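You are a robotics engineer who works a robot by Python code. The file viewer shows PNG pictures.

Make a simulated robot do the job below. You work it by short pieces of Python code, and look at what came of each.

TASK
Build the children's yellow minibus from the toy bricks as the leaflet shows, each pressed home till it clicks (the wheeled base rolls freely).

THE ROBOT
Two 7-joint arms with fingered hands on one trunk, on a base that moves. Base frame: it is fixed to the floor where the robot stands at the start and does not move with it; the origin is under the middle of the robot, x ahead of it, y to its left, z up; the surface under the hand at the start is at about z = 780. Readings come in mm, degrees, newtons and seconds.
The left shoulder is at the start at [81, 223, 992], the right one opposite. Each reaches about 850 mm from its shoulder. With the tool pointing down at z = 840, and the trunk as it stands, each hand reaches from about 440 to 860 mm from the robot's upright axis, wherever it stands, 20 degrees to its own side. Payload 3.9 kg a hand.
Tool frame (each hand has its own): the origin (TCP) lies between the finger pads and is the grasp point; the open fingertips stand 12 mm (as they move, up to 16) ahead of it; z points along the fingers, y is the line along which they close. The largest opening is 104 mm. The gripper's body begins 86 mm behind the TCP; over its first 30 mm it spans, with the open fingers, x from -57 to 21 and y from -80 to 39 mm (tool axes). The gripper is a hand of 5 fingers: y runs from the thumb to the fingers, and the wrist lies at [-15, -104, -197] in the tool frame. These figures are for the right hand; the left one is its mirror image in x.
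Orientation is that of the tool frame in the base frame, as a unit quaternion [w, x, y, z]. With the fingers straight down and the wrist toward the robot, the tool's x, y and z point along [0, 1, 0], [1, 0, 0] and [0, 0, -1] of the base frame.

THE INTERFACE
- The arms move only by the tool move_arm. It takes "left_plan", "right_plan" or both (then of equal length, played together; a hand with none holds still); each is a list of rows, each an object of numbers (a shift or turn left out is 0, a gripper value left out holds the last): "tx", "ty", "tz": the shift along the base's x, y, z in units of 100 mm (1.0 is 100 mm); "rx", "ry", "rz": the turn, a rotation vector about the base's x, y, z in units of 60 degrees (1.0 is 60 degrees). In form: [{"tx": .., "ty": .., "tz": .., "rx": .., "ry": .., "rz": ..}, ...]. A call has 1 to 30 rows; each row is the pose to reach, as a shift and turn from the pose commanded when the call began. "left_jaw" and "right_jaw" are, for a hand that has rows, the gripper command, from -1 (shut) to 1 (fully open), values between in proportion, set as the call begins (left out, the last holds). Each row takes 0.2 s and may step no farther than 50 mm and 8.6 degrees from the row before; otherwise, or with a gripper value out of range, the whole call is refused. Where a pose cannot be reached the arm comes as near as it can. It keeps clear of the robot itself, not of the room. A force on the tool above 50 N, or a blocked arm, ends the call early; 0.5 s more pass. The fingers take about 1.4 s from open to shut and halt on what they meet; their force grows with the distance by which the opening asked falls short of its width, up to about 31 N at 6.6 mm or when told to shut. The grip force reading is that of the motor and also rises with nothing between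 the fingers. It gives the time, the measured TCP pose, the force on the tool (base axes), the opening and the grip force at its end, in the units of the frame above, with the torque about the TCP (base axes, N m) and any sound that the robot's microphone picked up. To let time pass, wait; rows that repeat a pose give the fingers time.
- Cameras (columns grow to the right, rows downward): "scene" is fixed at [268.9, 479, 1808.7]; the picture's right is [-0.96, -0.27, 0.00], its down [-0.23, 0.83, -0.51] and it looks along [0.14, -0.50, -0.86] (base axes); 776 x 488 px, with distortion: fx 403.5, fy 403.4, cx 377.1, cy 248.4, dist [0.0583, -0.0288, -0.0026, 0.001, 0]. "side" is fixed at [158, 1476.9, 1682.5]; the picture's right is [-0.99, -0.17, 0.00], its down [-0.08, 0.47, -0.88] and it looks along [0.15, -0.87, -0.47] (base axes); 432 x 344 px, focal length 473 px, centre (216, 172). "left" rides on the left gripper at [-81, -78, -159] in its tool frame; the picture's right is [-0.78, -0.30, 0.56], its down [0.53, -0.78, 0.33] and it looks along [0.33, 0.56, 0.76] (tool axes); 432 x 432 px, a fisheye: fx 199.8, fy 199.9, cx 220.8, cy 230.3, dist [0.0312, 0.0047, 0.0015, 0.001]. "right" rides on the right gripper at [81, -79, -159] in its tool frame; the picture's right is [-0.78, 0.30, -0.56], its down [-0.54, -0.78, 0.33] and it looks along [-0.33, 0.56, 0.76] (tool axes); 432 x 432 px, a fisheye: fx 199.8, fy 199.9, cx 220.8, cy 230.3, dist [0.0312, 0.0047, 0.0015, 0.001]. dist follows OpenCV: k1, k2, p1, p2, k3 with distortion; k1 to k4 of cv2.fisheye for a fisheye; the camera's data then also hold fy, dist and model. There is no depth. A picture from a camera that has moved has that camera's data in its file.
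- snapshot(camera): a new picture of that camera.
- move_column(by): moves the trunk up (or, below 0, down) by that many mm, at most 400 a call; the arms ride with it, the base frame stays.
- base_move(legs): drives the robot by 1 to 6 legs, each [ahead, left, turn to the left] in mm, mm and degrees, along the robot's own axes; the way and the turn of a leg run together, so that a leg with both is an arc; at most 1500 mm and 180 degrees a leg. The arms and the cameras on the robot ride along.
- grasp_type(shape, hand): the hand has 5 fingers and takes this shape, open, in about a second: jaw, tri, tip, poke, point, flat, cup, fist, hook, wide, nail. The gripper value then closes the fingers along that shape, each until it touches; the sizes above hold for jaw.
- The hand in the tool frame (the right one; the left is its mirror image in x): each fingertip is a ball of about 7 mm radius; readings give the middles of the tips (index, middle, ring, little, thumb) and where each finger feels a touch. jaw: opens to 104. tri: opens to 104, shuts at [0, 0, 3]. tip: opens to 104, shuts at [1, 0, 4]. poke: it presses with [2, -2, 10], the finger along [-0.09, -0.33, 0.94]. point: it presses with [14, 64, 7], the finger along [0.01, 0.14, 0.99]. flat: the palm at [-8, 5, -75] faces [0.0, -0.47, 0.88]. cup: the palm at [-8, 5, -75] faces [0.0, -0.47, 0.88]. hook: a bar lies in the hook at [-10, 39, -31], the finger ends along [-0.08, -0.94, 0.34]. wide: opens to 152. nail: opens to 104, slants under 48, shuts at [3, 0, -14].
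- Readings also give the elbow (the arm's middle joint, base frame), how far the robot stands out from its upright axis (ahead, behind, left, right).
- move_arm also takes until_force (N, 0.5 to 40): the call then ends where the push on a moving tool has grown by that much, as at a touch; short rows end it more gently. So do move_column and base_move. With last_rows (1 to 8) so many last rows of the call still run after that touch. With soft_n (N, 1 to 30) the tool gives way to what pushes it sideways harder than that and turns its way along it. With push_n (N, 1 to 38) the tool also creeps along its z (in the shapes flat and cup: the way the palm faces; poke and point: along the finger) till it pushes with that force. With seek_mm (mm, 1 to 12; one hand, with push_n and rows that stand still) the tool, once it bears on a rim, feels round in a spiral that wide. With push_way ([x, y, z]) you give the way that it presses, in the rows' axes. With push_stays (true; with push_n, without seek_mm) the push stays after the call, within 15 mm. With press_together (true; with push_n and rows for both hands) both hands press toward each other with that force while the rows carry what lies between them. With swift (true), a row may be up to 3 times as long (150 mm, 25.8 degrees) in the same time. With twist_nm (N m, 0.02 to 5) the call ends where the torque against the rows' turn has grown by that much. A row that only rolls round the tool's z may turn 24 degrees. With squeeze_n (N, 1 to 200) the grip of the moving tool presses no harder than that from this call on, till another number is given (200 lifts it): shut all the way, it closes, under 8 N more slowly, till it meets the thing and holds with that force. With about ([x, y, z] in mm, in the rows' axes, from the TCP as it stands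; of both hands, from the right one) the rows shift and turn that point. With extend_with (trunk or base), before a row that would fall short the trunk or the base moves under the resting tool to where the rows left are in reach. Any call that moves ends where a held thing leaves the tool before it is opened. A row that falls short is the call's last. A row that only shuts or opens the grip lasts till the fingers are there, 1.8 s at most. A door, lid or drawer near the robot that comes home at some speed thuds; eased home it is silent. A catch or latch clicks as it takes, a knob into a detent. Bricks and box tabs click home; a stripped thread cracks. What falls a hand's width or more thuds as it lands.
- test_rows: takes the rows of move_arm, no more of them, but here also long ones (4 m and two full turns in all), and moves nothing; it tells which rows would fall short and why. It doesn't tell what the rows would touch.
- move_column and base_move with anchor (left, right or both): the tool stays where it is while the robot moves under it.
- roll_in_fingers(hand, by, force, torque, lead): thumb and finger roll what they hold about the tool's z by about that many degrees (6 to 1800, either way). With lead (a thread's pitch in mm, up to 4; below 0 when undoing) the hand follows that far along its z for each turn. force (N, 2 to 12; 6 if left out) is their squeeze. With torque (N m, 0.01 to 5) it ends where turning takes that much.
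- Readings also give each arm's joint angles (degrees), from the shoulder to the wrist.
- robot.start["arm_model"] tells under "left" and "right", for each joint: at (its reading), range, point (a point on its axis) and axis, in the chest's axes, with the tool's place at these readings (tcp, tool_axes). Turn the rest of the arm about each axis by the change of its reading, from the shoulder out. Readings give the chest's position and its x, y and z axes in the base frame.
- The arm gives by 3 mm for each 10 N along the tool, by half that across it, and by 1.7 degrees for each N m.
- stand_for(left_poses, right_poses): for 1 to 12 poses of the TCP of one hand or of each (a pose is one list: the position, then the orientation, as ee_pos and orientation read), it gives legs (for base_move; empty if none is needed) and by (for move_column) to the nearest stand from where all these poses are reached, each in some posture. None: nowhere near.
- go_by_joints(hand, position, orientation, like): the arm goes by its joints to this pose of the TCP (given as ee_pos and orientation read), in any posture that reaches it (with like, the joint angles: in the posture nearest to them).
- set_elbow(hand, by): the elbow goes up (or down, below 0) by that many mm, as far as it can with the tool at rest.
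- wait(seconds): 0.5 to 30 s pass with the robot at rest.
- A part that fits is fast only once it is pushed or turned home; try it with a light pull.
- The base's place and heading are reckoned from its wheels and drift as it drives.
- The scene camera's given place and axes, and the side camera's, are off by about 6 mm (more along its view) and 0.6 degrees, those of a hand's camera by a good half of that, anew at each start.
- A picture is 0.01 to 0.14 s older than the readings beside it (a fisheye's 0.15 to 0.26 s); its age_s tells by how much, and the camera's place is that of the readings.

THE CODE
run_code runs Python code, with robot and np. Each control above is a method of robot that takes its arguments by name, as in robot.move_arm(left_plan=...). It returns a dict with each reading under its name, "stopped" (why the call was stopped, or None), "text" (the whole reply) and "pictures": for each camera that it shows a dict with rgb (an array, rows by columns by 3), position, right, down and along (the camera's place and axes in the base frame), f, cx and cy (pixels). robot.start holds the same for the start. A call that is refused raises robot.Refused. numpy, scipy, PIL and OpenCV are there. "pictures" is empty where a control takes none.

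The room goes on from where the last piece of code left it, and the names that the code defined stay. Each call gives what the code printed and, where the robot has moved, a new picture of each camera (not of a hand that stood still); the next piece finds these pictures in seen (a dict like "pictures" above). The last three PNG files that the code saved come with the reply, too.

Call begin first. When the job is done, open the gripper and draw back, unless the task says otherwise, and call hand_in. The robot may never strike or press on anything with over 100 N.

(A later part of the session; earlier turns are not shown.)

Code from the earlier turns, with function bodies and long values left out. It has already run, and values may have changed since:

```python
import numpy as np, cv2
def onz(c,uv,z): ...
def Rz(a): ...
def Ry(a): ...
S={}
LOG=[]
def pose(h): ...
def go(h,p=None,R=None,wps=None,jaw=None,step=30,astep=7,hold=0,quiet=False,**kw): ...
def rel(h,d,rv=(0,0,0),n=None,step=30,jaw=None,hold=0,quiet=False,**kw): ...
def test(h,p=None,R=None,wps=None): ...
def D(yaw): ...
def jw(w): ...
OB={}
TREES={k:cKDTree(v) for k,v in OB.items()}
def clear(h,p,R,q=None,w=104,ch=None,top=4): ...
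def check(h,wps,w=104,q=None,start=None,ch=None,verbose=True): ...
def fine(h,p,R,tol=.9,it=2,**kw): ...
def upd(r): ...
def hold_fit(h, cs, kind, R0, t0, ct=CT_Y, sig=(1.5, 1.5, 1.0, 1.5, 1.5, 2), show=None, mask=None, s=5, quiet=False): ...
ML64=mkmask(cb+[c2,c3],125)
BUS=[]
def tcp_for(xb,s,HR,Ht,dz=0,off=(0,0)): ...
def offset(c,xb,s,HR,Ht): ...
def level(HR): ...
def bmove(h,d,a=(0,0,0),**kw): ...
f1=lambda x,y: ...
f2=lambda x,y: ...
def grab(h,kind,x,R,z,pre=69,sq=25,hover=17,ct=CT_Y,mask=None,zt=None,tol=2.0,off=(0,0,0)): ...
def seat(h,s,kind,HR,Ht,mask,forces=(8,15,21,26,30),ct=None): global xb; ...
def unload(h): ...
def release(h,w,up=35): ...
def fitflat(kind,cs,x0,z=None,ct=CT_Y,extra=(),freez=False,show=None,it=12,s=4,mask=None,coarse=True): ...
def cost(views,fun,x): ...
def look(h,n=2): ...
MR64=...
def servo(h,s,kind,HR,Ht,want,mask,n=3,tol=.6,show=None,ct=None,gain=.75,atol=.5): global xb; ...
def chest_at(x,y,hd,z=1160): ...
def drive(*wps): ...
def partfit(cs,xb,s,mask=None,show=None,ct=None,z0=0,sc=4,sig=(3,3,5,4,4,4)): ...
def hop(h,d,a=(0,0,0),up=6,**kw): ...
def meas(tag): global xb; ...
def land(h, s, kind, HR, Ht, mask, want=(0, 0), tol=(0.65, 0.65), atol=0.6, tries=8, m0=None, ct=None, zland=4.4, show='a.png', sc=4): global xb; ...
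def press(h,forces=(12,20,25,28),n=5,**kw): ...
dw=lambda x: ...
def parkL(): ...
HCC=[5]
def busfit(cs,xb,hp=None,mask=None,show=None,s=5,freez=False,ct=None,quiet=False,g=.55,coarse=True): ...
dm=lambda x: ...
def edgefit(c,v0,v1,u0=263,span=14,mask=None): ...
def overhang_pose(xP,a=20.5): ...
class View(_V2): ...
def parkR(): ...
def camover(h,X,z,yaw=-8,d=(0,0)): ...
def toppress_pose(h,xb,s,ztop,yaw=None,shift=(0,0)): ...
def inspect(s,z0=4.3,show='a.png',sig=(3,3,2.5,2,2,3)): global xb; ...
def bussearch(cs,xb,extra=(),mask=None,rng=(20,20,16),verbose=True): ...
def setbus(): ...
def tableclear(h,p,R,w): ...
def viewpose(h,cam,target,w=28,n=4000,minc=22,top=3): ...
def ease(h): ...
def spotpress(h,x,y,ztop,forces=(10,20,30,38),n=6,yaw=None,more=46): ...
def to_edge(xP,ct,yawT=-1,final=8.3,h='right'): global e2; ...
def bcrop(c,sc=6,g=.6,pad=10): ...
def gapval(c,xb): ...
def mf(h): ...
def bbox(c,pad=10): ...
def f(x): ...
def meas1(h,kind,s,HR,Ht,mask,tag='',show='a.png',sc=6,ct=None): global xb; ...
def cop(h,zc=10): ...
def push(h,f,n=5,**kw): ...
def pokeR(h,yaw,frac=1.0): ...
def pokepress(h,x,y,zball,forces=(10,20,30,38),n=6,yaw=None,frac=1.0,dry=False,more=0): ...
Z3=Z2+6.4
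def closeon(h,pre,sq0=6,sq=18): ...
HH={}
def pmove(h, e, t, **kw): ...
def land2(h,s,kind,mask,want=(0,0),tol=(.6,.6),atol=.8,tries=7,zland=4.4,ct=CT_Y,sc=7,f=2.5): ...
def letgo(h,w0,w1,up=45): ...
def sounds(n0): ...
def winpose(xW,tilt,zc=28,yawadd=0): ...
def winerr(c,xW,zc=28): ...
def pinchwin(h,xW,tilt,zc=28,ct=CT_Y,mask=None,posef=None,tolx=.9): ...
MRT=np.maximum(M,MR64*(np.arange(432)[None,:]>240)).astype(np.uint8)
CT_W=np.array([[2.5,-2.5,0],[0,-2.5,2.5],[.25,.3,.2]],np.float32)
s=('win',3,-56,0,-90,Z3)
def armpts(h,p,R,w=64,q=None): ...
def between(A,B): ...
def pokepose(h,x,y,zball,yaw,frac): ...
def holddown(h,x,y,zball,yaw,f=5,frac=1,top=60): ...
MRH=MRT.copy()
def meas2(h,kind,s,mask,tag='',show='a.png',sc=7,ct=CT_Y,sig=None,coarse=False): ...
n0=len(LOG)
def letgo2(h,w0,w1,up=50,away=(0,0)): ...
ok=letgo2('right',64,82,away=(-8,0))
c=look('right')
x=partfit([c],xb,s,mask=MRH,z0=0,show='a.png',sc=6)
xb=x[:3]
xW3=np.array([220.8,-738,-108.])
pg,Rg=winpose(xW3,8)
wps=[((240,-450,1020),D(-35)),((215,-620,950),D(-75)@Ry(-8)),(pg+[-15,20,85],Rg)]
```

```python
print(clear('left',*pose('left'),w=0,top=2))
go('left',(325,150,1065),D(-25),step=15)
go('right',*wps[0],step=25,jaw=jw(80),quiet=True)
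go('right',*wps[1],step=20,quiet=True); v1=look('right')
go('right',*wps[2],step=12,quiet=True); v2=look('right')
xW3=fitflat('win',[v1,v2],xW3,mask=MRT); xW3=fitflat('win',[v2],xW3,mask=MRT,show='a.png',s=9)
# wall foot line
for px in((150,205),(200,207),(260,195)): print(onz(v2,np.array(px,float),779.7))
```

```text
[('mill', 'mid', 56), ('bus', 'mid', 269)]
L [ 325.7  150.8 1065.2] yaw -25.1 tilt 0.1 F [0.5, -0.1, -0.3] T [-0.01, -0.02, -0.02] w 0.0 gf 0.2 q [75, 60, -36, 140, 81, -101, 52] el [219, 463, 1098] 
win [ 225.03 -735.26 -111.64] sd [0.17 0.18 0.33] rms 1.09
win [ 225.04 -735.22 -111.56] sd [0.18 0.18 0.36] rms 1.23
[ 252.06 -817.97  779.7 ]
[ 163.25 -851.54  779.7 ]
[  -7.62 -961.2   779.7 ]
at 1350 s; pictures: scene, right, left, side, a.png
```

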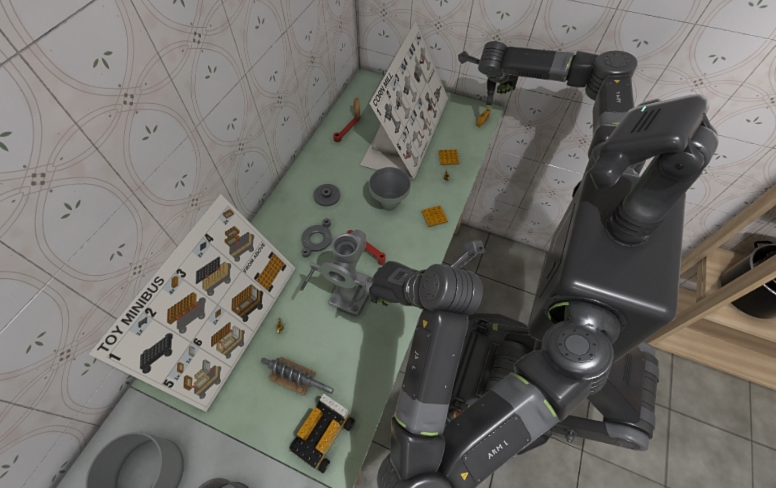

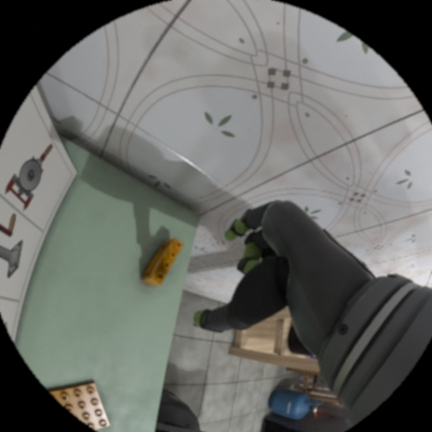

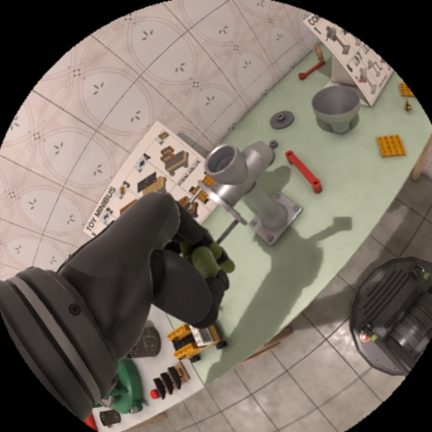

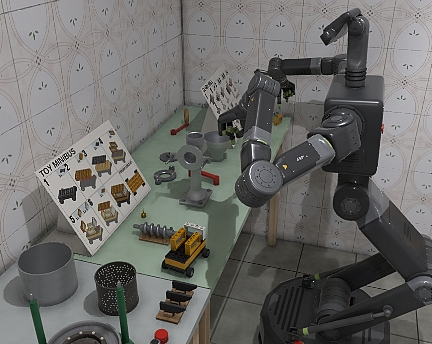

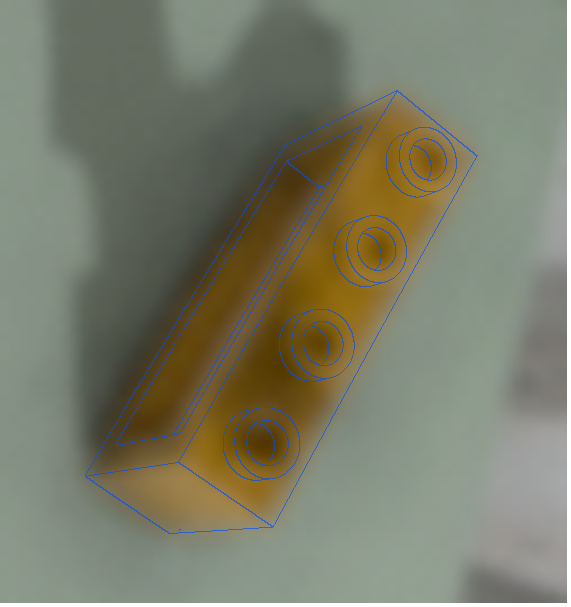

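```python
pg,Rg=winpose(xW3,8)
print(test('right',wps=[(pg+[0,0,48],Rg),(pg,Rg)])[:60])
go('right',pg+[0,0,48],Rg,step=10,until_force=4,quiet=True)
v3=look('right'); xW3=fitflat('win',[v3],xW3,mask=MRT)
xW3,v4=pinchwin('right',xW3,8,mask=MRT)
if v4 is not None:
    closeon('right',70,sq0=5,sq=14)
    R0=v4['R'].T@Rz(xW3[2]); t0=v4['R'].T@(np.r_[xW3[:2],779.7]-v4['tcp']); print(t0,R0[:,2]*57.3)
    r=rel('right',(0,0,12),n=5,until_force=4); r=rel('right',(5,20,60),n=6)
    v6=look('right'); HR,Ht=hold_fit('right',[v6],'win',R0,t0,mask=MRT,show='b.png',s=9,sig=(1,1,.7,1.5,1.5,1.5))
```

```text
every row is in reach
right fingertips at the last pose, as 
win [ 226.08 -732.94 -112.07] sd [0.13 0.12 0.29] rms 1.11
R [ 226.7 -733.3  809.5] yaw -112.3 tilt 7.7 F [-0.5, 0.1, 0.7] T [0.04, 0.01, 0.0] w 78.8 gf 0.0 q [78, 76, -94, 70, 57, -85, 104] el [5, -554, 1110] 
win [ 225.85 -734.16 -111.3 ] sd [0.23 0.2  0.51] rms 1.01
grip point in tool [-1.08  1.27  1.25] yaw err 0.92
win [ 225.1  -735.12 -111.5 ] sd [0.21 0.19 0.5 ] rms 0.98
grip point in tool [ 0.61 -1.08  3.14] yaw err 0.73
R [ 224.3 -736.   811.5] yaw -112.3 tilt 7.7 F [-0.08, -0.06, 0.08] T [0.01, 0.0, -0.01] w 60.1 gf 4.9 q [78, 76, -94, 70, 57, -85, 104] el [1, -555, 1111] touch [[0.7, 31.3, 3.3], None, None, None, [0.2, -31.8, 2.7]]
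R [ 224.2 -736.   811.7] yaw -112.3 tilt 7.7 F [-0.1, -0.1, -0.01] T [-0.04, 0.0, -0.01] w 57.0 gf 14.3 q [78, 76, -94, 70, 57, -85, 104] el [1, -555, 1111] touch [[0.3, 32.0, 3.8], None, None, None, [0.0, -31.3, 3.0]]
[[-0.3, 36.2, 5.0], [-9.0, -3.1, -58.1], [-24.5, -4.1, -65.3], [-37.0, -6.1, -70.1], [0.1, -36.8, 2.8]]
[ 4.4  -1.15 30.89] [ -7.77   0.15 -56.77]
R [ 224.1 -735.2  824.2] yaw -112.2 tilt 7.7 F [-0.3, 0.6, -0.3] T [0.0, -0.01, -0.01] w 57.0 gf 13.8 q [79, 77, -93, 71, 57, -87, 103] el [-1, -556, 1112] touch [[0.2, 31.9, 4.1], None, None, None, [-0.5, -31.9, 3.3]]
R [ 229.4 -716.3  884.9] yaw -112.4 tilt 8.2 F [-0.5, 0.0, -0.4] T [0.0, 0.01, -0.01] w 57.0 gf 13.8 q [84, 79, -88, 78, 55, -98, 101] el [-13, -558, 1127] touch [[-0.5, 31.6, 3.7], None, None, None, [-0.2, -32.8, 2.9]]
in hand t [ 4.54 -1.03 30.7 ] up [ -8.22  -0.09 -56.71] x axis angle 89.09 sd [0.24 0.32 0.46 0.49 0.38 0.33] rms 1.10
at 1367 s; pictures: scene, right, side, a.png, b.png
```

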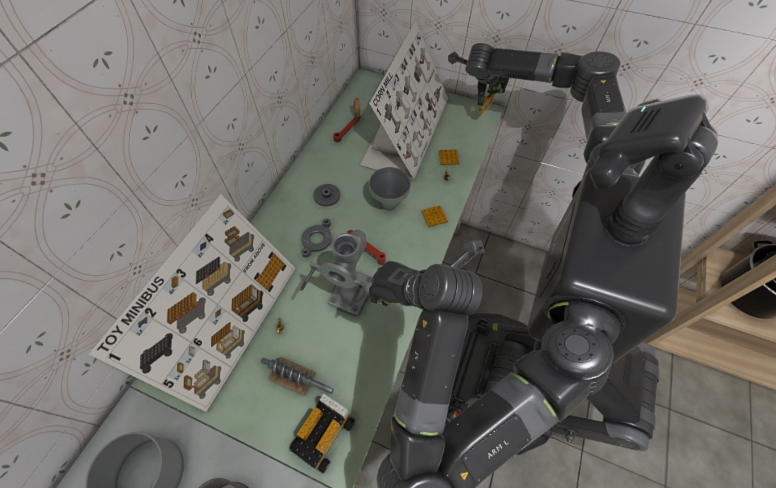

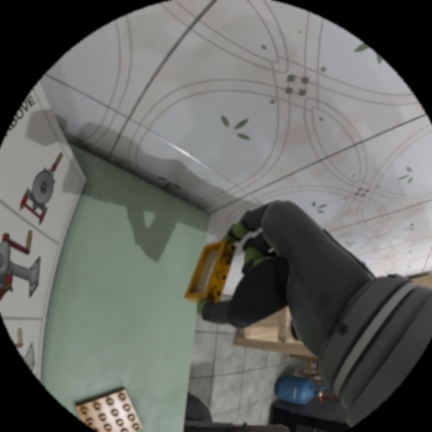

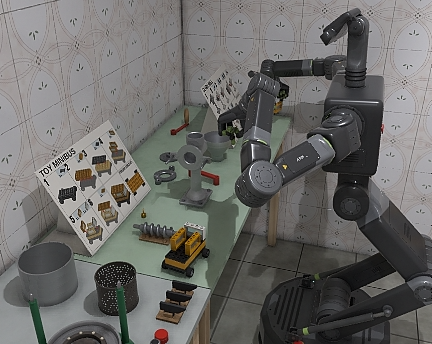

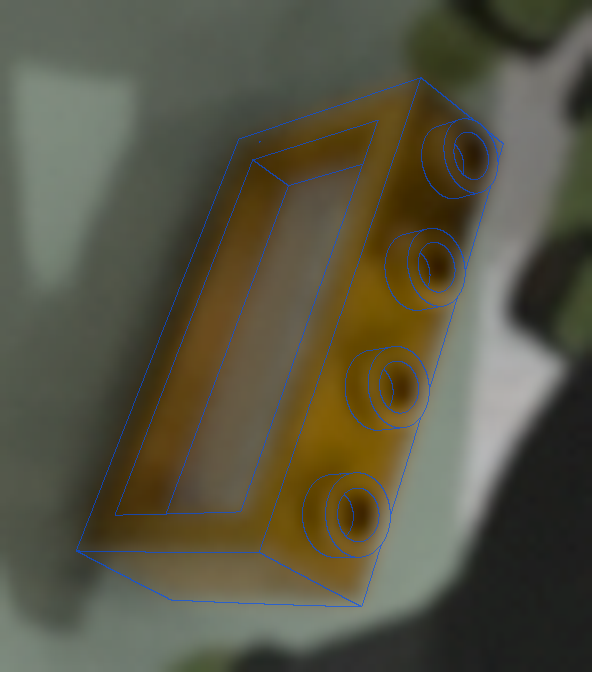

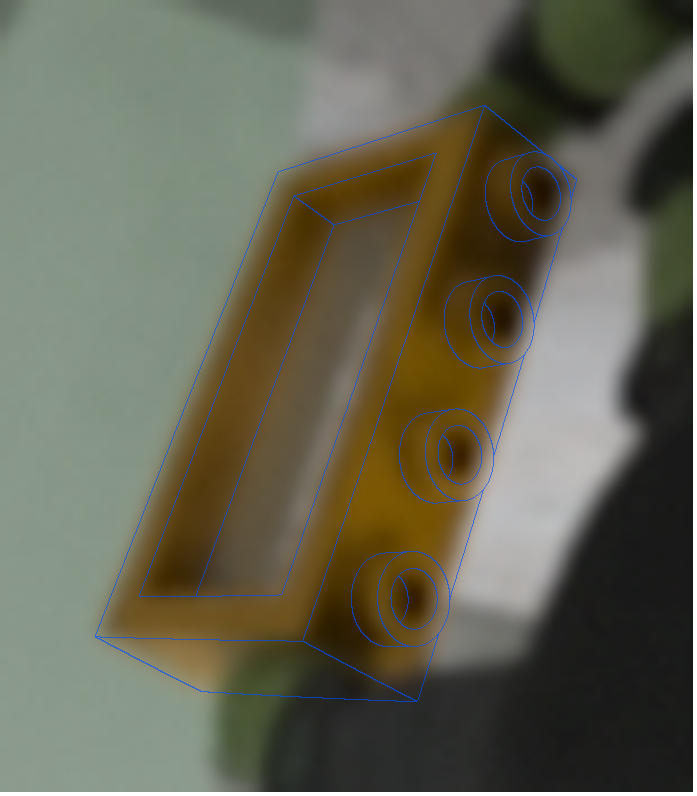

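```python
T=Ry(-8); HH['right']=(HR,Ht)
go('right',wps=[((225,-620,950),D(-75)@T),((245,-470,1000),D(-35)@T),((270,-290,1030),D(-10)@T)],step=22,astep=6)
r=drive((-54,385,-8))
xS=np.array([355,255,-10.])
def winposeL(xW,tilt,zc=28):
    R=D(xW[2])@Ry(tilt); return np.r_[xW[:2],779.7+zc]-R@np.array([-.4,-1.3,3.3]),R
for yaw in(-25,-10,5):
    xS[2]=yaw
    p,R=winpose(xS,8); check('right',[(p+[0,0,60],R),(p,R)],w=80)
    p,R=winposeL(xS,8); check('left',[((380,420,960),D(-15)),(p+[0,0,90],R),(p,R)],w=80)
```

```text
R [ 269.8 -291.4 1028.3] yaw -9.9 tilt 7.6 F [0.1, 0.1, -0.7] T [0.01, 0.01, -0.01] w 57.0 gf 13.6 q [103, 66, -75, 144, 72, -100, 73] el [62, -538, 1168] touch [[-0.1, 32.2, 4.1], None, None, None, [0.7, -32.2, 3.0]]
L [ 322.9  526.6 1065. ] yaw -25.6 tilt 0.3 F [0.3, -0.3, 0.5] T [0.0, -0.04, 0.02] w 0.0 gf 0.1 q [76, 60, -35, 140, 82, -102, 52] el [221, 838, 1098] 
R [ 264.1   86.1 1029.1] yaw -10.3 tilt 7.6 F [-0.2, 0.2, -0.3] T [-0.02, -0.02, -0.01] w 57.0 gf 13.2 q [103, 65, -75, 144, 72, -100, 73] el [56, -160, 1163] touch [[1.1, 31.3, 3.7], None, None, None, [1.2, -32.1, 2.4]]
[-52.6, 372.7, -8.5]
to [356.2  254.51 871.02] err 0 q [85, 21, -94, 116, 47, -107, 106] el [236, 9, 1087] [('mill', ('mid', 42)), ('auger', ('idx', 71)), ('bus', ('thumb2', 73))]
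to [356.2  254.51 811.02] err 0 q [79, 20, -100, 113, 40, -102, 108] el [231, 13, 1056] [('auger', ('idx', 52)), ('bus', ('wrist', 56)), ('mill', ('palm', 79))]
to [380. 420. 960.] err 0 q [69, 37, -59, 130, 47, -103, 67] el [284, 739, 1034] [('bus', ('idx', 57)), ('press', ('upper', 123)), ('other', ('thumb', 153))]
to [356.15 254.39 901.02] err 0 q [72, 8, -77, 110, 33, -103, 67] el [314, 574, 1018] [('bus', ('mid', 29)), ('mill', ('idx', 53)), ('auger', ('mid', 88))]
to [356.15 254.39 811.02] err 0 q [64, 10, -85, 106, 24, -94, 69] el [296, 586, 978] [('auger', ('mid', 52)), ('bus', ('palm', 53)), ('mill', ('palm', 67))]
to [356.29 254.84 871.02] err 0 q [85, 25, -94, 121, 43, -99, 93] el [223, -15, 1088] [('mill', ('mid', 43)), ('auger', ('idx', 62)), ('bus', ('idx', 69))]
to [356.29 254.84 811.02] err 0 q [79, 25, -100, 117, 35, -94, 95] el [218, -11, 1057] [('auger', ('idx', 40)), ('bus', ('palm', 58)), ('mill', ('palm', 81))]
to [380. 420. 960.] err 0 q [69, 37, -59, 130, 47, -103, 67] el [284, 739, 1034] [('bus', ('idx', 57)), ('press', ('upper', 123)), ('other', ('thumb', 153))]
to [356.27 254.71 901.02] err 0 q [72, 3, -77, 106, 32, -113, 79] el [311, 546, 1018] [('bus', ('mid', 28)), ('mill', ('idx', 62)), ('auger', ('mid', 86))]
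to [356.27 254.71 811.02] err 0 q [65, 5, -85, 102, 24, -103, 82] el [294, 559, 978] [('auger', ('mid', 40)), ('bus', ('lit', 44)), ('mill', ('palm', 71))]
to [356.29 255.18 871.02] err 0 q [84, 31, -94, 124, 40, -88, 79] el [207, -41, 1087] [('mill', ('mid', 48)), ('auger', ('idx', 56)), ('bus', ('idx', 57))]
to [356.29 255.18 811.02] err 0 q [78, 30, -99, 120, 31, -84, 81] el [201, -37, 1055] [('auger', ('idx', 30)), ('bus', ('idx', 51)), ('mill', ('palm', 83))]
to [380. 420. 960.] err 0 q [69, 37, -59, 130, 47, -103, 67] el [284, 739, 1034] [('bus', ('idx', 57)), ('press', ('upper', 123)), ('other', ('thumb', 153))]
to [356.3  255.05 901.02] err 0 q [81, 0, -85, 100, 43, -115, 99] el [323, 527, 1066] [('bus', ('mid', 28)), ('mill', ('palm', 75)), ('auger', ('mid', 81))]
to [356.3  255.05 811.02] err 0 q [74, 1, -94, 96, 36, -107, 102] el [310, 531, 1023] [('auger', ('mid', 31)), ('bus', ('lit', 39)), ('mill', ('palm', 75))]
at 1376 s; pictures: scene, right, left, side
```

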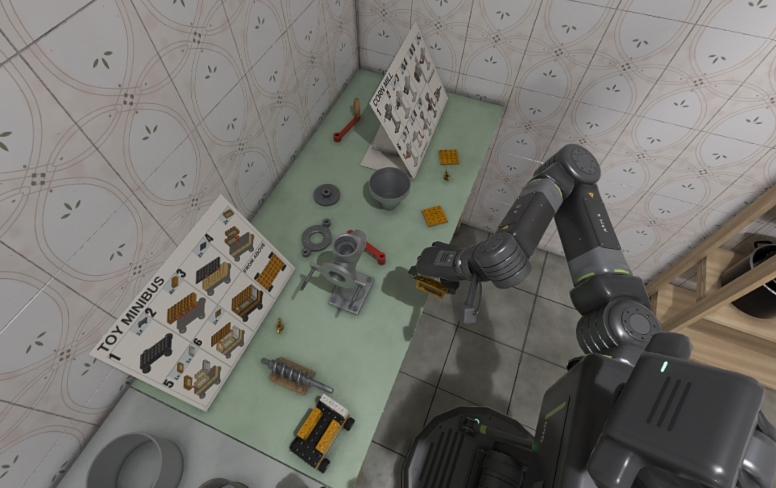

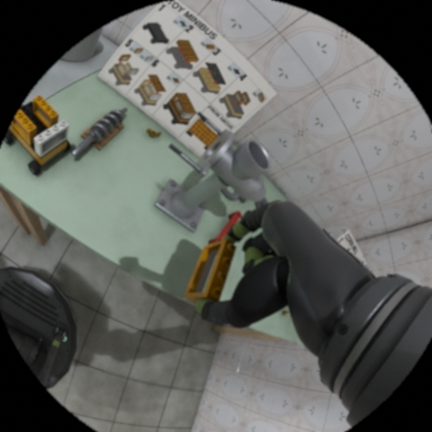

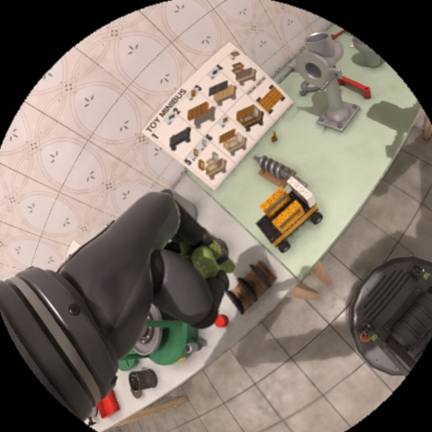

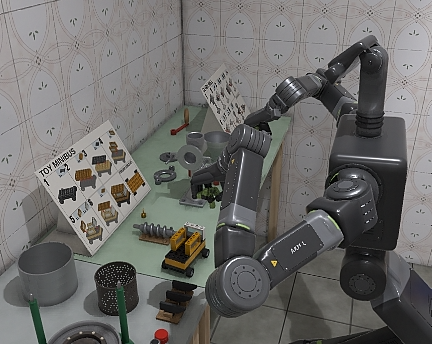

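```python
xS=np.array([352,250,-20.])
c=look('right'); HR,Ht=hold_fit('right',[c],'win',HR,Ht,mask=MRT,sig=(.7,.7,.5,1,1,1))
def place_pose(x,HR,Ht,dz=0):
    R=Rz(x[2])@HR.T; return np.r_[x[:2],779.7+dz]-R@Ht,R
p,R=place_pose(xS,HR,Ht)
wps=[((300,200,950),R),(p+[0,0,50],R),(p+[0,0,8],R)]
check('right',wps,w=64); t=test('right',wps=wps+[(p,R)]); print(t[:80])
if 'every row' in t:
    go('right',wps=wps[:2],step=18,quiet=True); go('right',*wps[2],step=6,until_force=3)
    r=rel('right',(0,0,0),n=8,push_n=2,push_way=[0,0,-1]); print(pose('right')[0]-p)
    c=look('right'); HR2,Ht2=hold_fit('right',[c],'win',HR,Ht,mask=MRT,sig=(1,1,.7,2,2,2)); Rw=c['R']@HR2; print('up',Rw[:,2]*57.3,c['tcp']+c['R']@Ht2)
    if np.abs(Rw[:2,2]).max()*57.3<3 and S['right_force'][2]>.3:
        rel('right',(0,0,0),n=3,jaw=-1,squeeze_n=3,quiet=True)
        for ww in(64,70,80): rel('right',(0,0,0),n=2,jaw=jw(ww),quiet=True)
        rel('right',(0,0,50),step=6,until_force=3)
        c=look('right'); xS=fitflat('win',[c],xS,mask=MRT,show='a.png',s=8)
```

```text
in hand t [ 4.36 -0.66 30.58] up [ -7.26  -0.23 -56.84] x axis angle 89.63 sd [0.14 0.23 0.32 0.36 0.22 0.19] rms 1.53
to [300. 200. 950.] err 0 q [93, 34, -87, 135, 58, -111, 104] el [199, -57, 1137] [('mill', ('idx', 76)), ('bus', ('idx', 160)), ('auger', ('idx', 180))]
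to [352.58 249.3  860.58] err 0 q [85, 23, -97, 119, 45, -102, 104] el [230, -5, 1089] [('mill', ('mid', 57)), ('auger', ('idx', 69)), ('bus', ('thumb2', 81))]
to [352.58 249.3  818.58] err 0 q [81, 23, -101, 116, 40, -99, 105] el [227, -2, 1067] [('auger', ('idx', 57)), ('bus', ('palm', 68)), ('mill', ('palm', 73))]
every row is in reach
right fingertips at the last pose, as now bent (base frame
R [351.9 248.  816.4] yaw -20.8 tilt 7.4 F [0.1, -1.2, -0.3] T [0.0, -0.01, -0.01] w 57.3 gf 13.9 q [92, 20, -111, 117, 46, -93, 114] el [243, 8, 1117] touch [[-0.3, 31.3, 3.7], None, None, None, [-0.3, -32.3, 2.9]]
R [353.1 248.5 812.1] yaw -20.7 tilt 7.3 F [-0.15, -0.04, 0.09] T [-0.03, -0.01, -0.02] w 57.3 gf 13.7 q [91, 20, -112, 116, 46, -92, 114] el [245, 9, 1113] touch [[1.0, 32.1, 4.2], None, None, None, [0.9, -32.2, 2.2]]
[ 0.52 -0.8   1.52]
in hand t [ 3.34 -0.71 30.67] up [ -5.6   -0.11 -57.03] x axis angle 90.14 sd [0.27 0.44 0.53 0.69 0.4  0.37] rms 0.84
up [ 0.67  1.68 57.27] [352.21 247.89 780.83]
R [352.8 248.7 861.7] yaw -20.8 tilt 7.4 F [0.5, 1.0, -0.6] T [0.01, 0.02, 0.01] w 81.3 gf 0.0 q [96, 21, -107, 119, 52, -95, 111] el [240, 2, 1143] 
win [351.95 248.62 -20.11] sd [0.22 0.18 0.38] rms 0.86
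at 1392 s; pictures: scene, right, side, a.png
```

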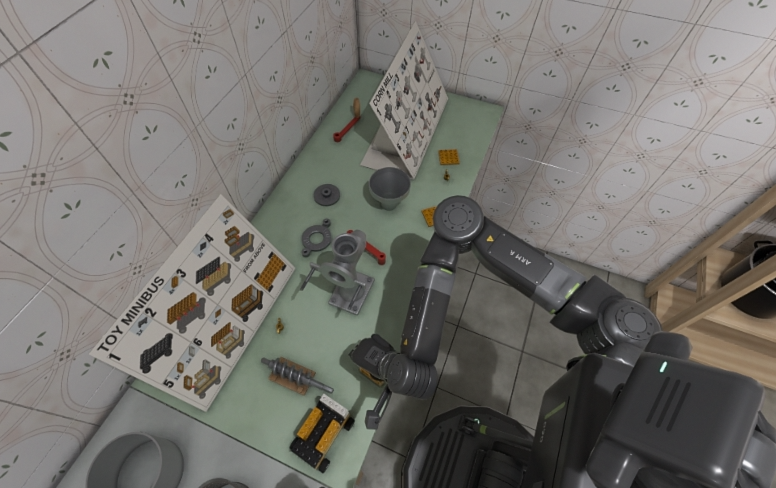

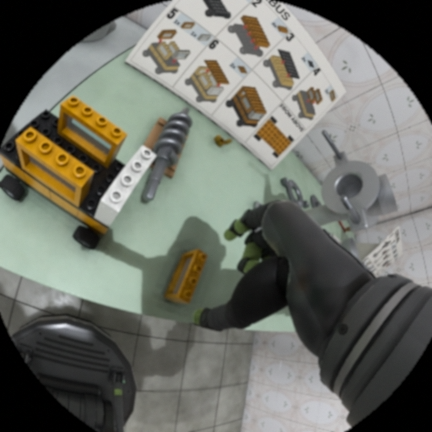

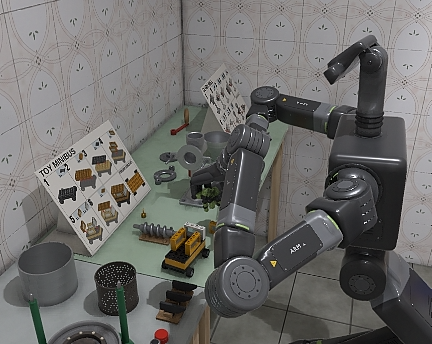

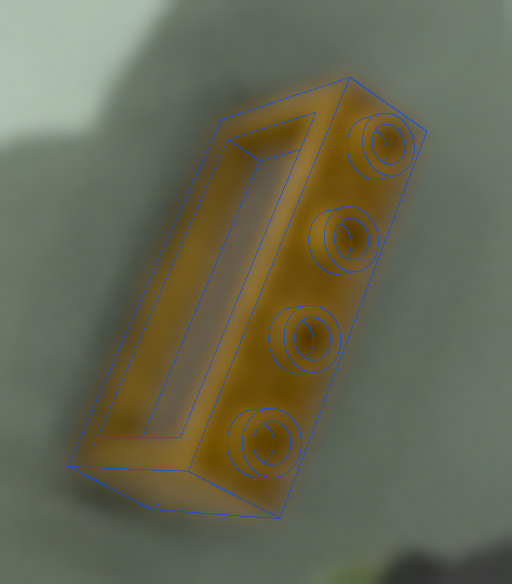

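```python
go('right',wps=[((320,200,940),D(-15)),((275,20,1000),D(0))],step=25,quiet=True)
r=upd(robot.grasp_type(shape='tip',hand='left'))
pg,Rg=winposeL(xS,2)
wps=[((350,400,990),D(-20)),(pg+[-5,10,110],Rg),(pg+[0,0,50],Rg)]
check('left',wps,w=80); t=test('left',wps=wps+[(pg,Rg)]); print(t[:150])
if 'every row' in t:
    fr=[]
    for w_ in wps: go('left',*w_,step=18,jaw=jw(78),quiet=True); fr.append(look('left'))
    xb=busfit([fr[0]],xb,mask=ML64); xS=fitflat('win',fr[1:],xS,mask=ML64,show='a.png',s=8)
```

```text
to [350. 400. 990.] err 0 q [74, 34, -58, 133, 53, -107, 68] el [298, 718, 1053] [('bus', ('idx', 87)), ('press', ('upper', 118)), ('other', ('upper', 173))]
to [348.27 258.44 921.01] err 0 q [73, 10, -74, 114, 36, -104, 74] el [316, 583, 1026] [('bus', ('mid', 57)), ('mill', ('idx', 66)), ('auger', ('mid', 107))]
to [353.27 248.44 861.01] err 0 q [68, 10, -80, 109, 30, -97, 75] el [305, 585, 999] [('bus', ('lit', 58)), ('auger', ('mid', 68)), ('mill', ('palm', 69))]
every row is in reach
left fingertips at the last pose, as now bent (base frame): [[407.0, 229.0, 808.0], [351.0, 257.0, 857.0], [354.0, 273.0, 867.0]
bus [422.34 407.16  74.26] sd [0.04 0.03 0.04] rms 2.71
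win [353.99 250.39 -20.16] sd [0.18 0.1  0.27] rms 1.17
at 1405 s; pictures: scene, right, left, side, a.png
```

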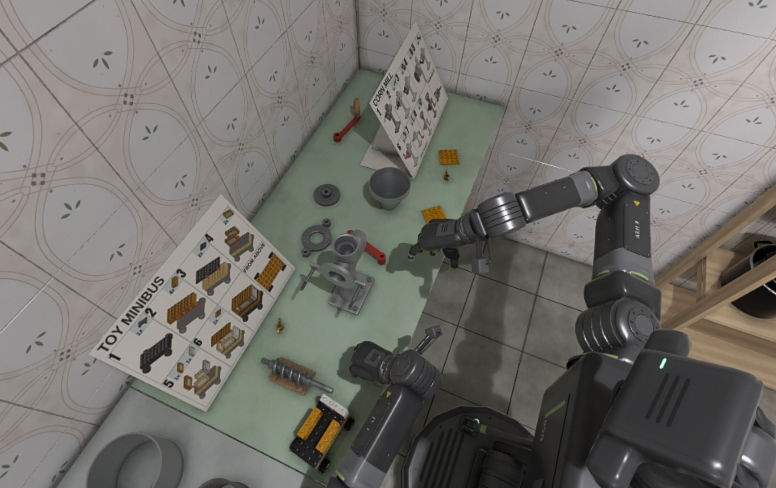

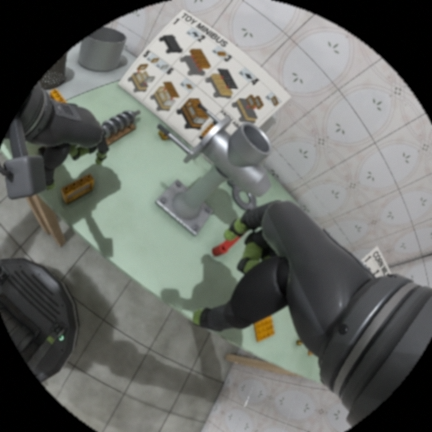

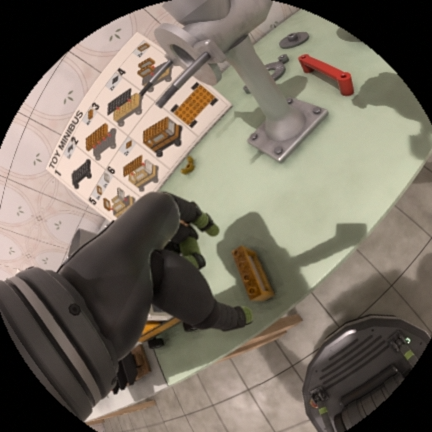

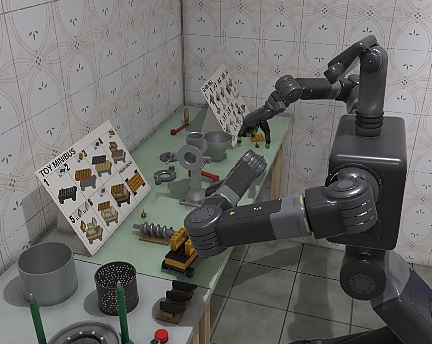

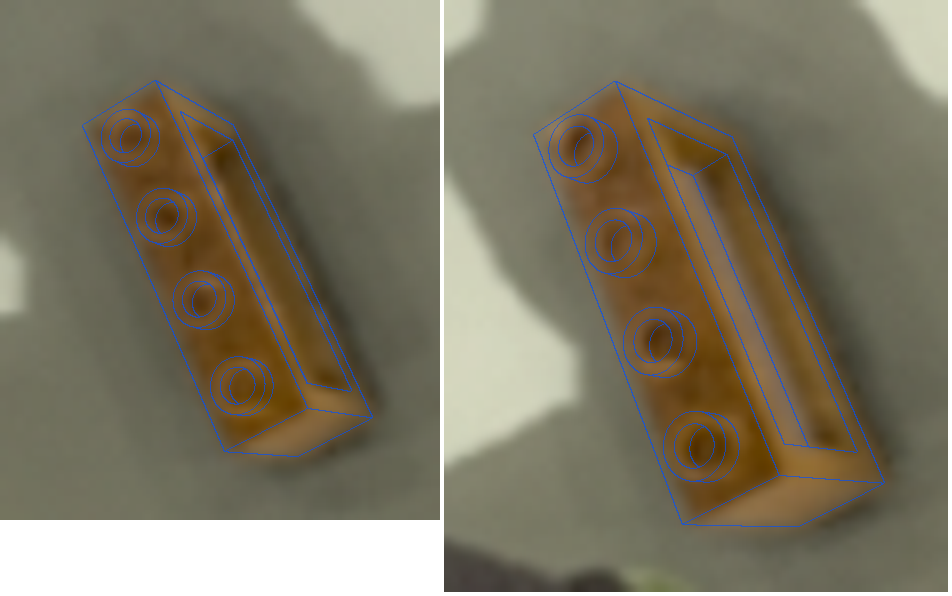

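```python
xS,v4=pinchwin('left',xS,2,mask=ML64,posef=lambda x:winposeL(x,2))
if v4 is not None:
    closeon('left',70,sq0=5,sq=14)
    R0=v4['R'].T@Rz(xS[2]); t0=v4['R'].T@(np.r_[xS[:2],779.7]-v4['tcp']); print(t0,R0[:,2]*57.3)
    r=rel('left',(0,0,12),n=5,until_force=4); r=rel('left',(-10,0,50),n=6)
    v6=look('left'); HR,Ht=hold_fit('left',[v6],'win',R0,t0,mask=ML64,show='b.png',s=9,sig=(1,1,.7,1.5,1.5,1.5)); HH['left']=(HR,Ht)
```

```text
L [355.7 252.1 811.2] yaw -20.4 tilt 2.1 F [0.6, -0.8, -0.8] T [0.0, -0.03, 0.0] w 77.1 gf 0.0 q [70, 12, -90, 108, 30, -89, 82] el [311, 597, 1011] 
win [351.57 249.98 -19.84] sd [0.16 0.08 0.21] rms 1.14
grip point in tool [-2.69 -3.14  3.65] yaw err 0.58
win [352.5  250.76 -19.98] sd [0.17 0.08 0.22] rms 1.21
grip point in tool [ 0.29 -0.86  4.64] yaw err 0.43
L [353.9 250.9 812. ] yaw -20.4 tilt 2.1 F [-0.29, -0.07, 0.24] T [-0.02, 0.01, -0.02] w 61.9 gf 5.0 q [70, 12, -90, 108, 30, -89, 82] el [312, 593, 1008] touch [[0.3, 31.5, 4.6], None, None, None, [0.0, -31.6, 2.5]]
L [353.9 251.  811.9] yaw -20.4 tilt 2.1 F [-0.03, -0.34, 0.07] T [-0.01, 0.01, 0.0] w 56.9 gf 13.6 q [70, 12, -90, 108, 30, -89, 82] el [312, 593, 1008] touch [[1.3, 31.6, 4.1], None, None, None, [-0.2, -32.4, 2.8]]
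[[1.3, 36.3, 3.1], [9.0, -2.8, -57.8], [25.5, -4.4, -65.2], [37.1, -6.5, -70.7], [-0.6, -36.6, 3.5]]
[-0.69 -0.83 32.63] [  2.    -0.04 -57.26]
L [353.8 251.3 822.3] yaw -20.4 tilt 2.0 F [-0.2, 0.4, 0.4] T [0.02, -0.03, 0.0] w 56.9 gf 13.8 q [71, 12, -89, 109, 30, -90, 82] el [316, 594, 1010] touch [[0.7, 32.0, 3.6], None, None, None, [0.5, -32.6, 3.1]]
L [342.3 250.1 873.4] yaw -20.5 tilt 1.8 F [-0.5, -0.8, -1.1] T [0.0, 0.02, 0.03] w 56.9 gf 13.7 q [75, 11, -85, 113, 36, -96, 82] el [323, 587, 1034] touch [[1.4, 32.6, 4.0], None, None, None, [0.0, -31.6, 3.3]]
in hand t [-0.08 -1.05 32.41] up [  1.37  -0.21 -57.28] x axis angle 89.47 sd [0.14 0.22 0.32 0.32 0.16 0.15] rms 1.02
at 1419 s; pictures: scene, left, side, a.png, b.png
```

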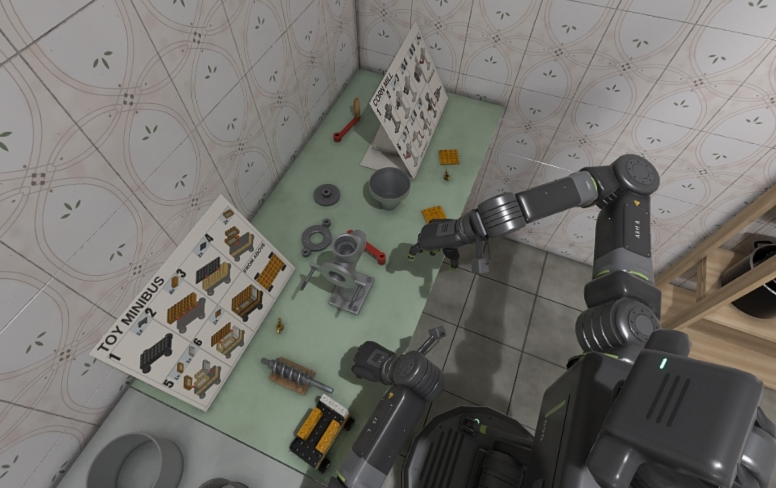

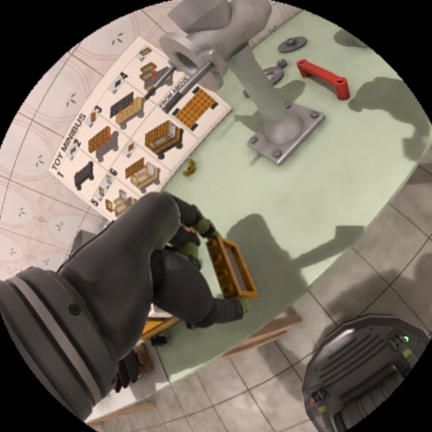

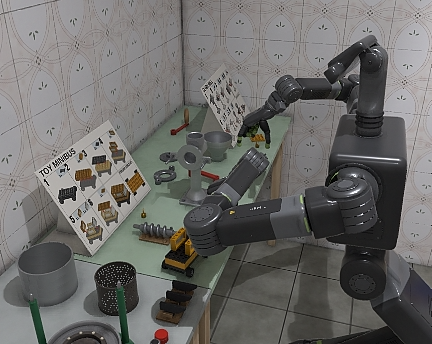

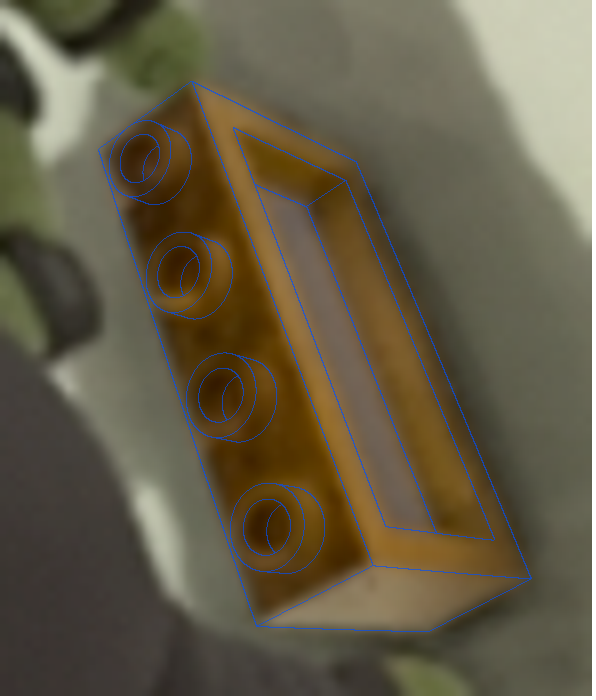

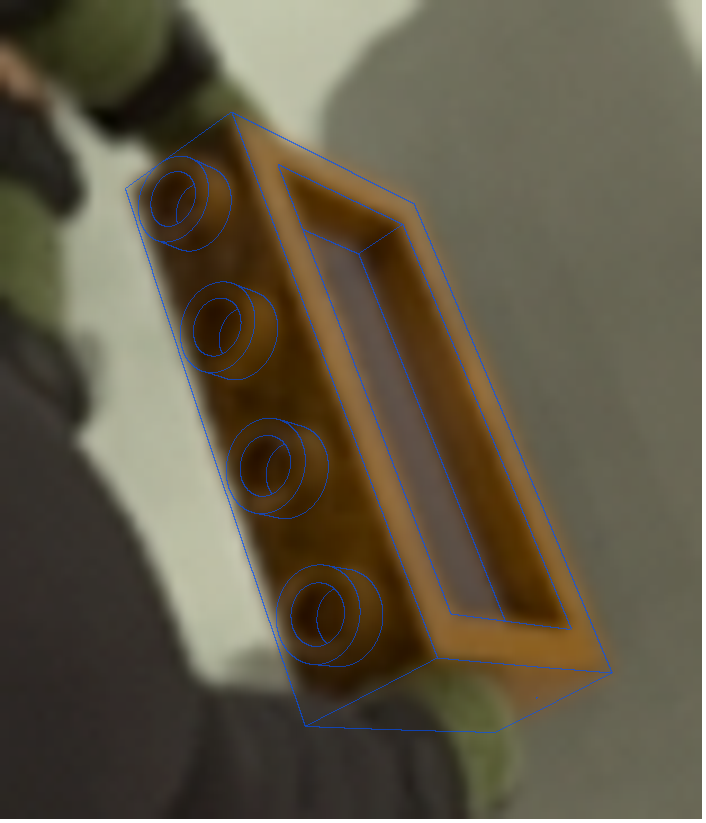

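```python
s=('win',1,56,0,-90,Z3)
pT,RT=tcp_for(xb,s,HR,Ht,dz=35,off=(12,0))
wps=[((330,270,960),D(-20)),((380,420,965),RT),(pT+[0,0,40],RT),(pT,RT)]
check('left',wps,w=64)
go('left',wps=wps[:3],step=18,astep=5); l1=look('left')
xb=busfit([l1],xb,hp=('win',HR,Ht),mask=ML64)
pT,RT=tcp_for(xb,s,HR,Ht,dz=30,off=(10,0)); go('left',pT,RT,step=8,until_force=4); l2=look('left')
xb=busfit([l1,l2],xb,hp=('win',HR,Ht),mask=ML64,show='a.png',s=5); offset(l2,xb,s,HR,Ht)
r=upd(robot.grasp_type(shape='poke',hand='right'))
AL=armpts('left',*tcp_for(xb,s,HR,Ht)); AL2=armpts('left',pT,RT)
ob=OB.pop('bus'); tr=TREES.pop('bus')
for yaw in(20,35,50,65):
    p,R=pokepose('right',-56,8,779.7+Z3+42.8+6.3,yaw,1); AR=armpts('right',p,R,w=0)
    print(yaw,np.round(AR[2]),round(AR[3]),between(AR,AL),between(AR,AL2),clear('right',p,R,q=AR[2],w=0,top=2))
OB['bus']=ob; TREES['bus']=tr
```

```text
to [330. 270. 960.] err 0 q [82, 13, -75, 119, 47, -104, 82] el [331, 596, 1075] [('mill', ('idx', 75)), ('bus', ('mid', 85)), ('auger', ('mid', 109))]
to [380. 420. 965.] err 0 q [79, 41, -69, 130, 52, -97, 71] el [288, 751, 1081] [('bus', ('idx', 60)), ('press', ('upper', 115)), ('mill', ('idx', 134))]
to [441.71 471.62 943.9 ] err 0 q [76, 50, -68, 121, 52, -84, 58] el [257, 793, 1077] [('bus', ('idx', 40)), ('other', ('mid', 92)), ('press', ('upper', 124))]
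to [441.71 471.62 903.9 ] err 0 q [72, 50, -71, 121, 47, -80, 59] el [251, 795, 1060] [('bus', ('idx', 0)), ('other', ('thumb', 70)), ('press', ('upper', 142))]
L [442.9 469.6 941.4] yaw -16.0 tilt 1.1 F [0.1, 0.2, -1.1] T [-0.01, -0.02, -0.01] w 57.3 gf 14.8 q [78, 50, -71, 121, 53, -83, 60] el [260, 796, 1084] touch [[-0.7, 30.8, 4.2], None, None, None, [-0.5, -32.8, 3.2]]
bus [423.12 407.64  74.08] sd [0.02 0.02 0.02] rms 2.96
L [441.4 470.9 901. ] yaw -16.5 tilt 1.9 F [-0.8, 0.0, 0.4] T [-0.05, 0.0, 0.01] w 57.3 gf 13.7 q [74, 51, -74, 121, 47, -80, 60] el [252, 799, 1067] touch [[0.2, 31.6, 3.9], None, None, None, [0.1, -32.2, 2.9]]
bus [423.63 406.7   73.99] sd [0.01 0.01 0.02] rms 2.92
offset along,across,up [11.29  1.49 31.81] turn [ 0.29 -0.38 -0.02]
20 [ 76.  29. -92. 121.  19. -64.  79.] 0 (33, np.int64(8), np.int64(8)) (52, np.int64(8), np.int64(8)) [('auger', 'mid', 68), ('mill', 'wrist', 123)]
35 [ 76.  34. -90. 117.  30. -46.  60.] 0 (46, np.int64(6), np.int64(8)) (69, np.int64(6), np.int64(8)) [('auger', 'mid', 69), ('mill', 'wrist', 98)]
50 [ 81.  36. -94. 111.  53. -29.  34.] 0 (51, np.int64(6), np.int64(8)) (73, np.int64(6), np.int64(8)) [('auger', 'mid', 70), ('mill', 'wrist', 72)]
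65 [ 77.  35. -86. 102.  92. -32. -14.] 0 (54, np.int64(6), np.int64(8)) (75, np.int64(6), np.int64(6)) [('mill', 'wrist', 43), ('auger', 'thumb', 69)]
at 1428 s; pictures: scene, right, left, side, a.png
```

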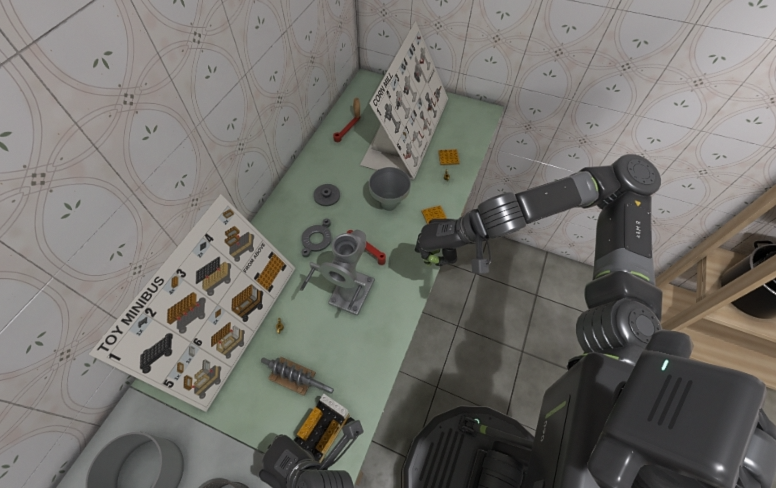

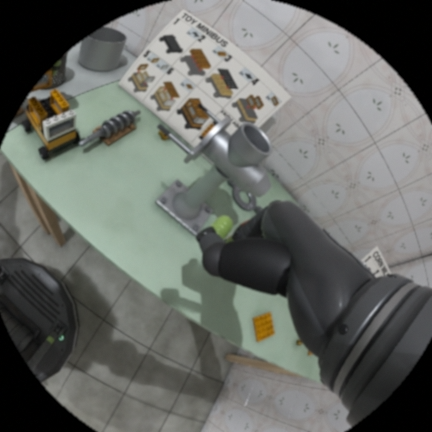

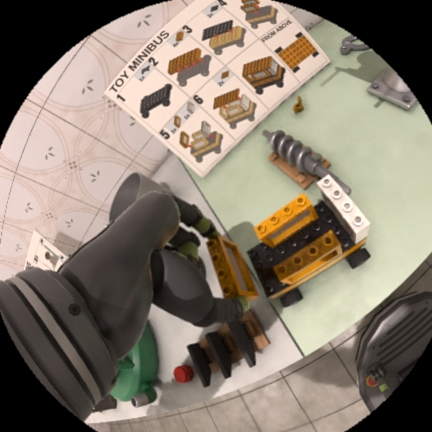

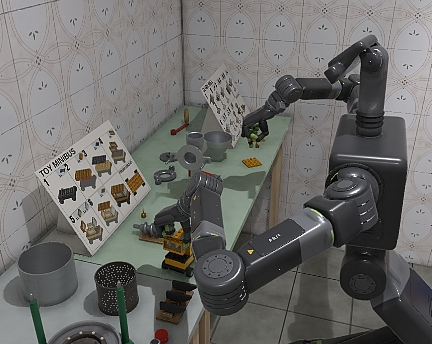

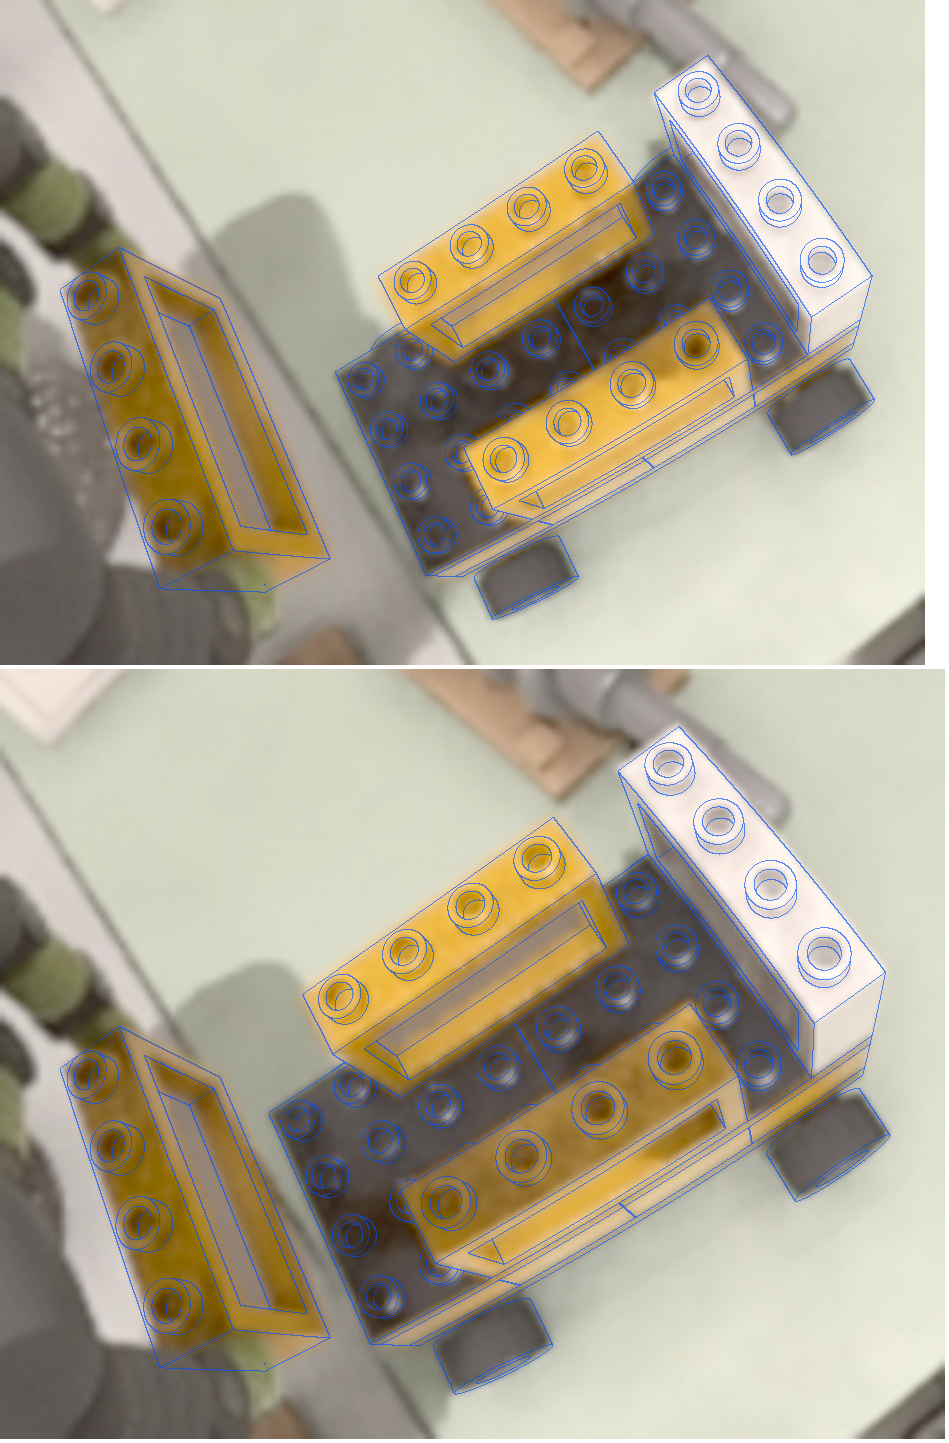

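```python
p,R=pokepose('right',-56,8,779.7+Z3+42.8+6.3,38,1)
wps=[((300,170,980),D(20)),(p+[-20,-30,50],R),(p+[0,0,25],R)]
check('right',wps,w=0); t=test('right',wps=wps+[(p,R)]); print(t[:80])
if 'every row' in t:
    go('right',wps=wps,step=18,astep=6,quiet=True)
    c=look('right'); MRP=cv2.dilate(MR64,np.ones((25,25),np.uint8)); xr=busfit([c],xb,mask=MRP)
    xk=xb.copy(); xb=xr; p,R=pokepose('right',-56,8,779.7+Z3+42.8+6.3,38,1); xb=xk
    go('right',p+[0,0,6],R,step=4,until_force=2,quiet=True); fine('right',p+[0,0,5],R,step=3,it=1,until_force=2)
    r=rel('right',(0,0,0),n=10,push_n=1.5,push_way=[0,0,-1]); print(pose('right')[0]-p,mf('right'))
    rel('right',(0,0,2.3),n=3); print(pose('right')[0]-p,mf('right'))
    l3=look('left')
```

```text
to [300. 170. 980.] err 0 q [107, 62, -96, 138, 70, -65, 54] el [72, -151, 1177] [('mill', ('lit', 88)), ('bus', ('idx', 193)), ('auger', ('idx', 226))]
to [379.17 321.28 936.97] err 0 q [88, 42, -94, 124, 40, -42, 59] el [170, -89, 1113] [('bus', ('idx', 39)), ('mill', ('lit', 73)), ('auger', ('mid', 113))]
to [399.17 351.28 911.97] err 0 q [85, 35, -95, 118, 36, -42, 61] el [194, -60, 1093] [('bus', ('thumb', 8)), ('auger', ('mid', 91)), ('mill', ('wrist', 99))]
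every row is in reach
right fingertips at the last pose, as now bent (base frame
bus [424.84 405.69  74.38] sd [0.05 0.05 0.06] rms 2.13
R [400.1 349.3 888.6] yaw 37.2 tilt 19.9 F [-0.08, -0.01, 0.61] T [0.02, -0.04, -0.02] w 0.0 gf 0.1 q [84, 35, -98, 117, 31, -39, 64] el [195, -64, 1093] touch [[1.7, 0.1, 9.4], None, None, None, None]
[-0.65 -0.81  1.63] [ 0.2  -0.12  2.27]
R [398.9 349.4 890.2] yaw 37.1 tilt 20.3 F [0.8, -1.1, -0.2] T [-0.01, -0.02, 0.01] w 0.0 gf 0.1 q [84, 35, -98, 117, 30, -40, 64] el [195, -62, 1090] 
[-1.85 -0.71  3.23] [-0.05  0.47 -0.32]
at 1442 s; pictures: scene, right, side
```

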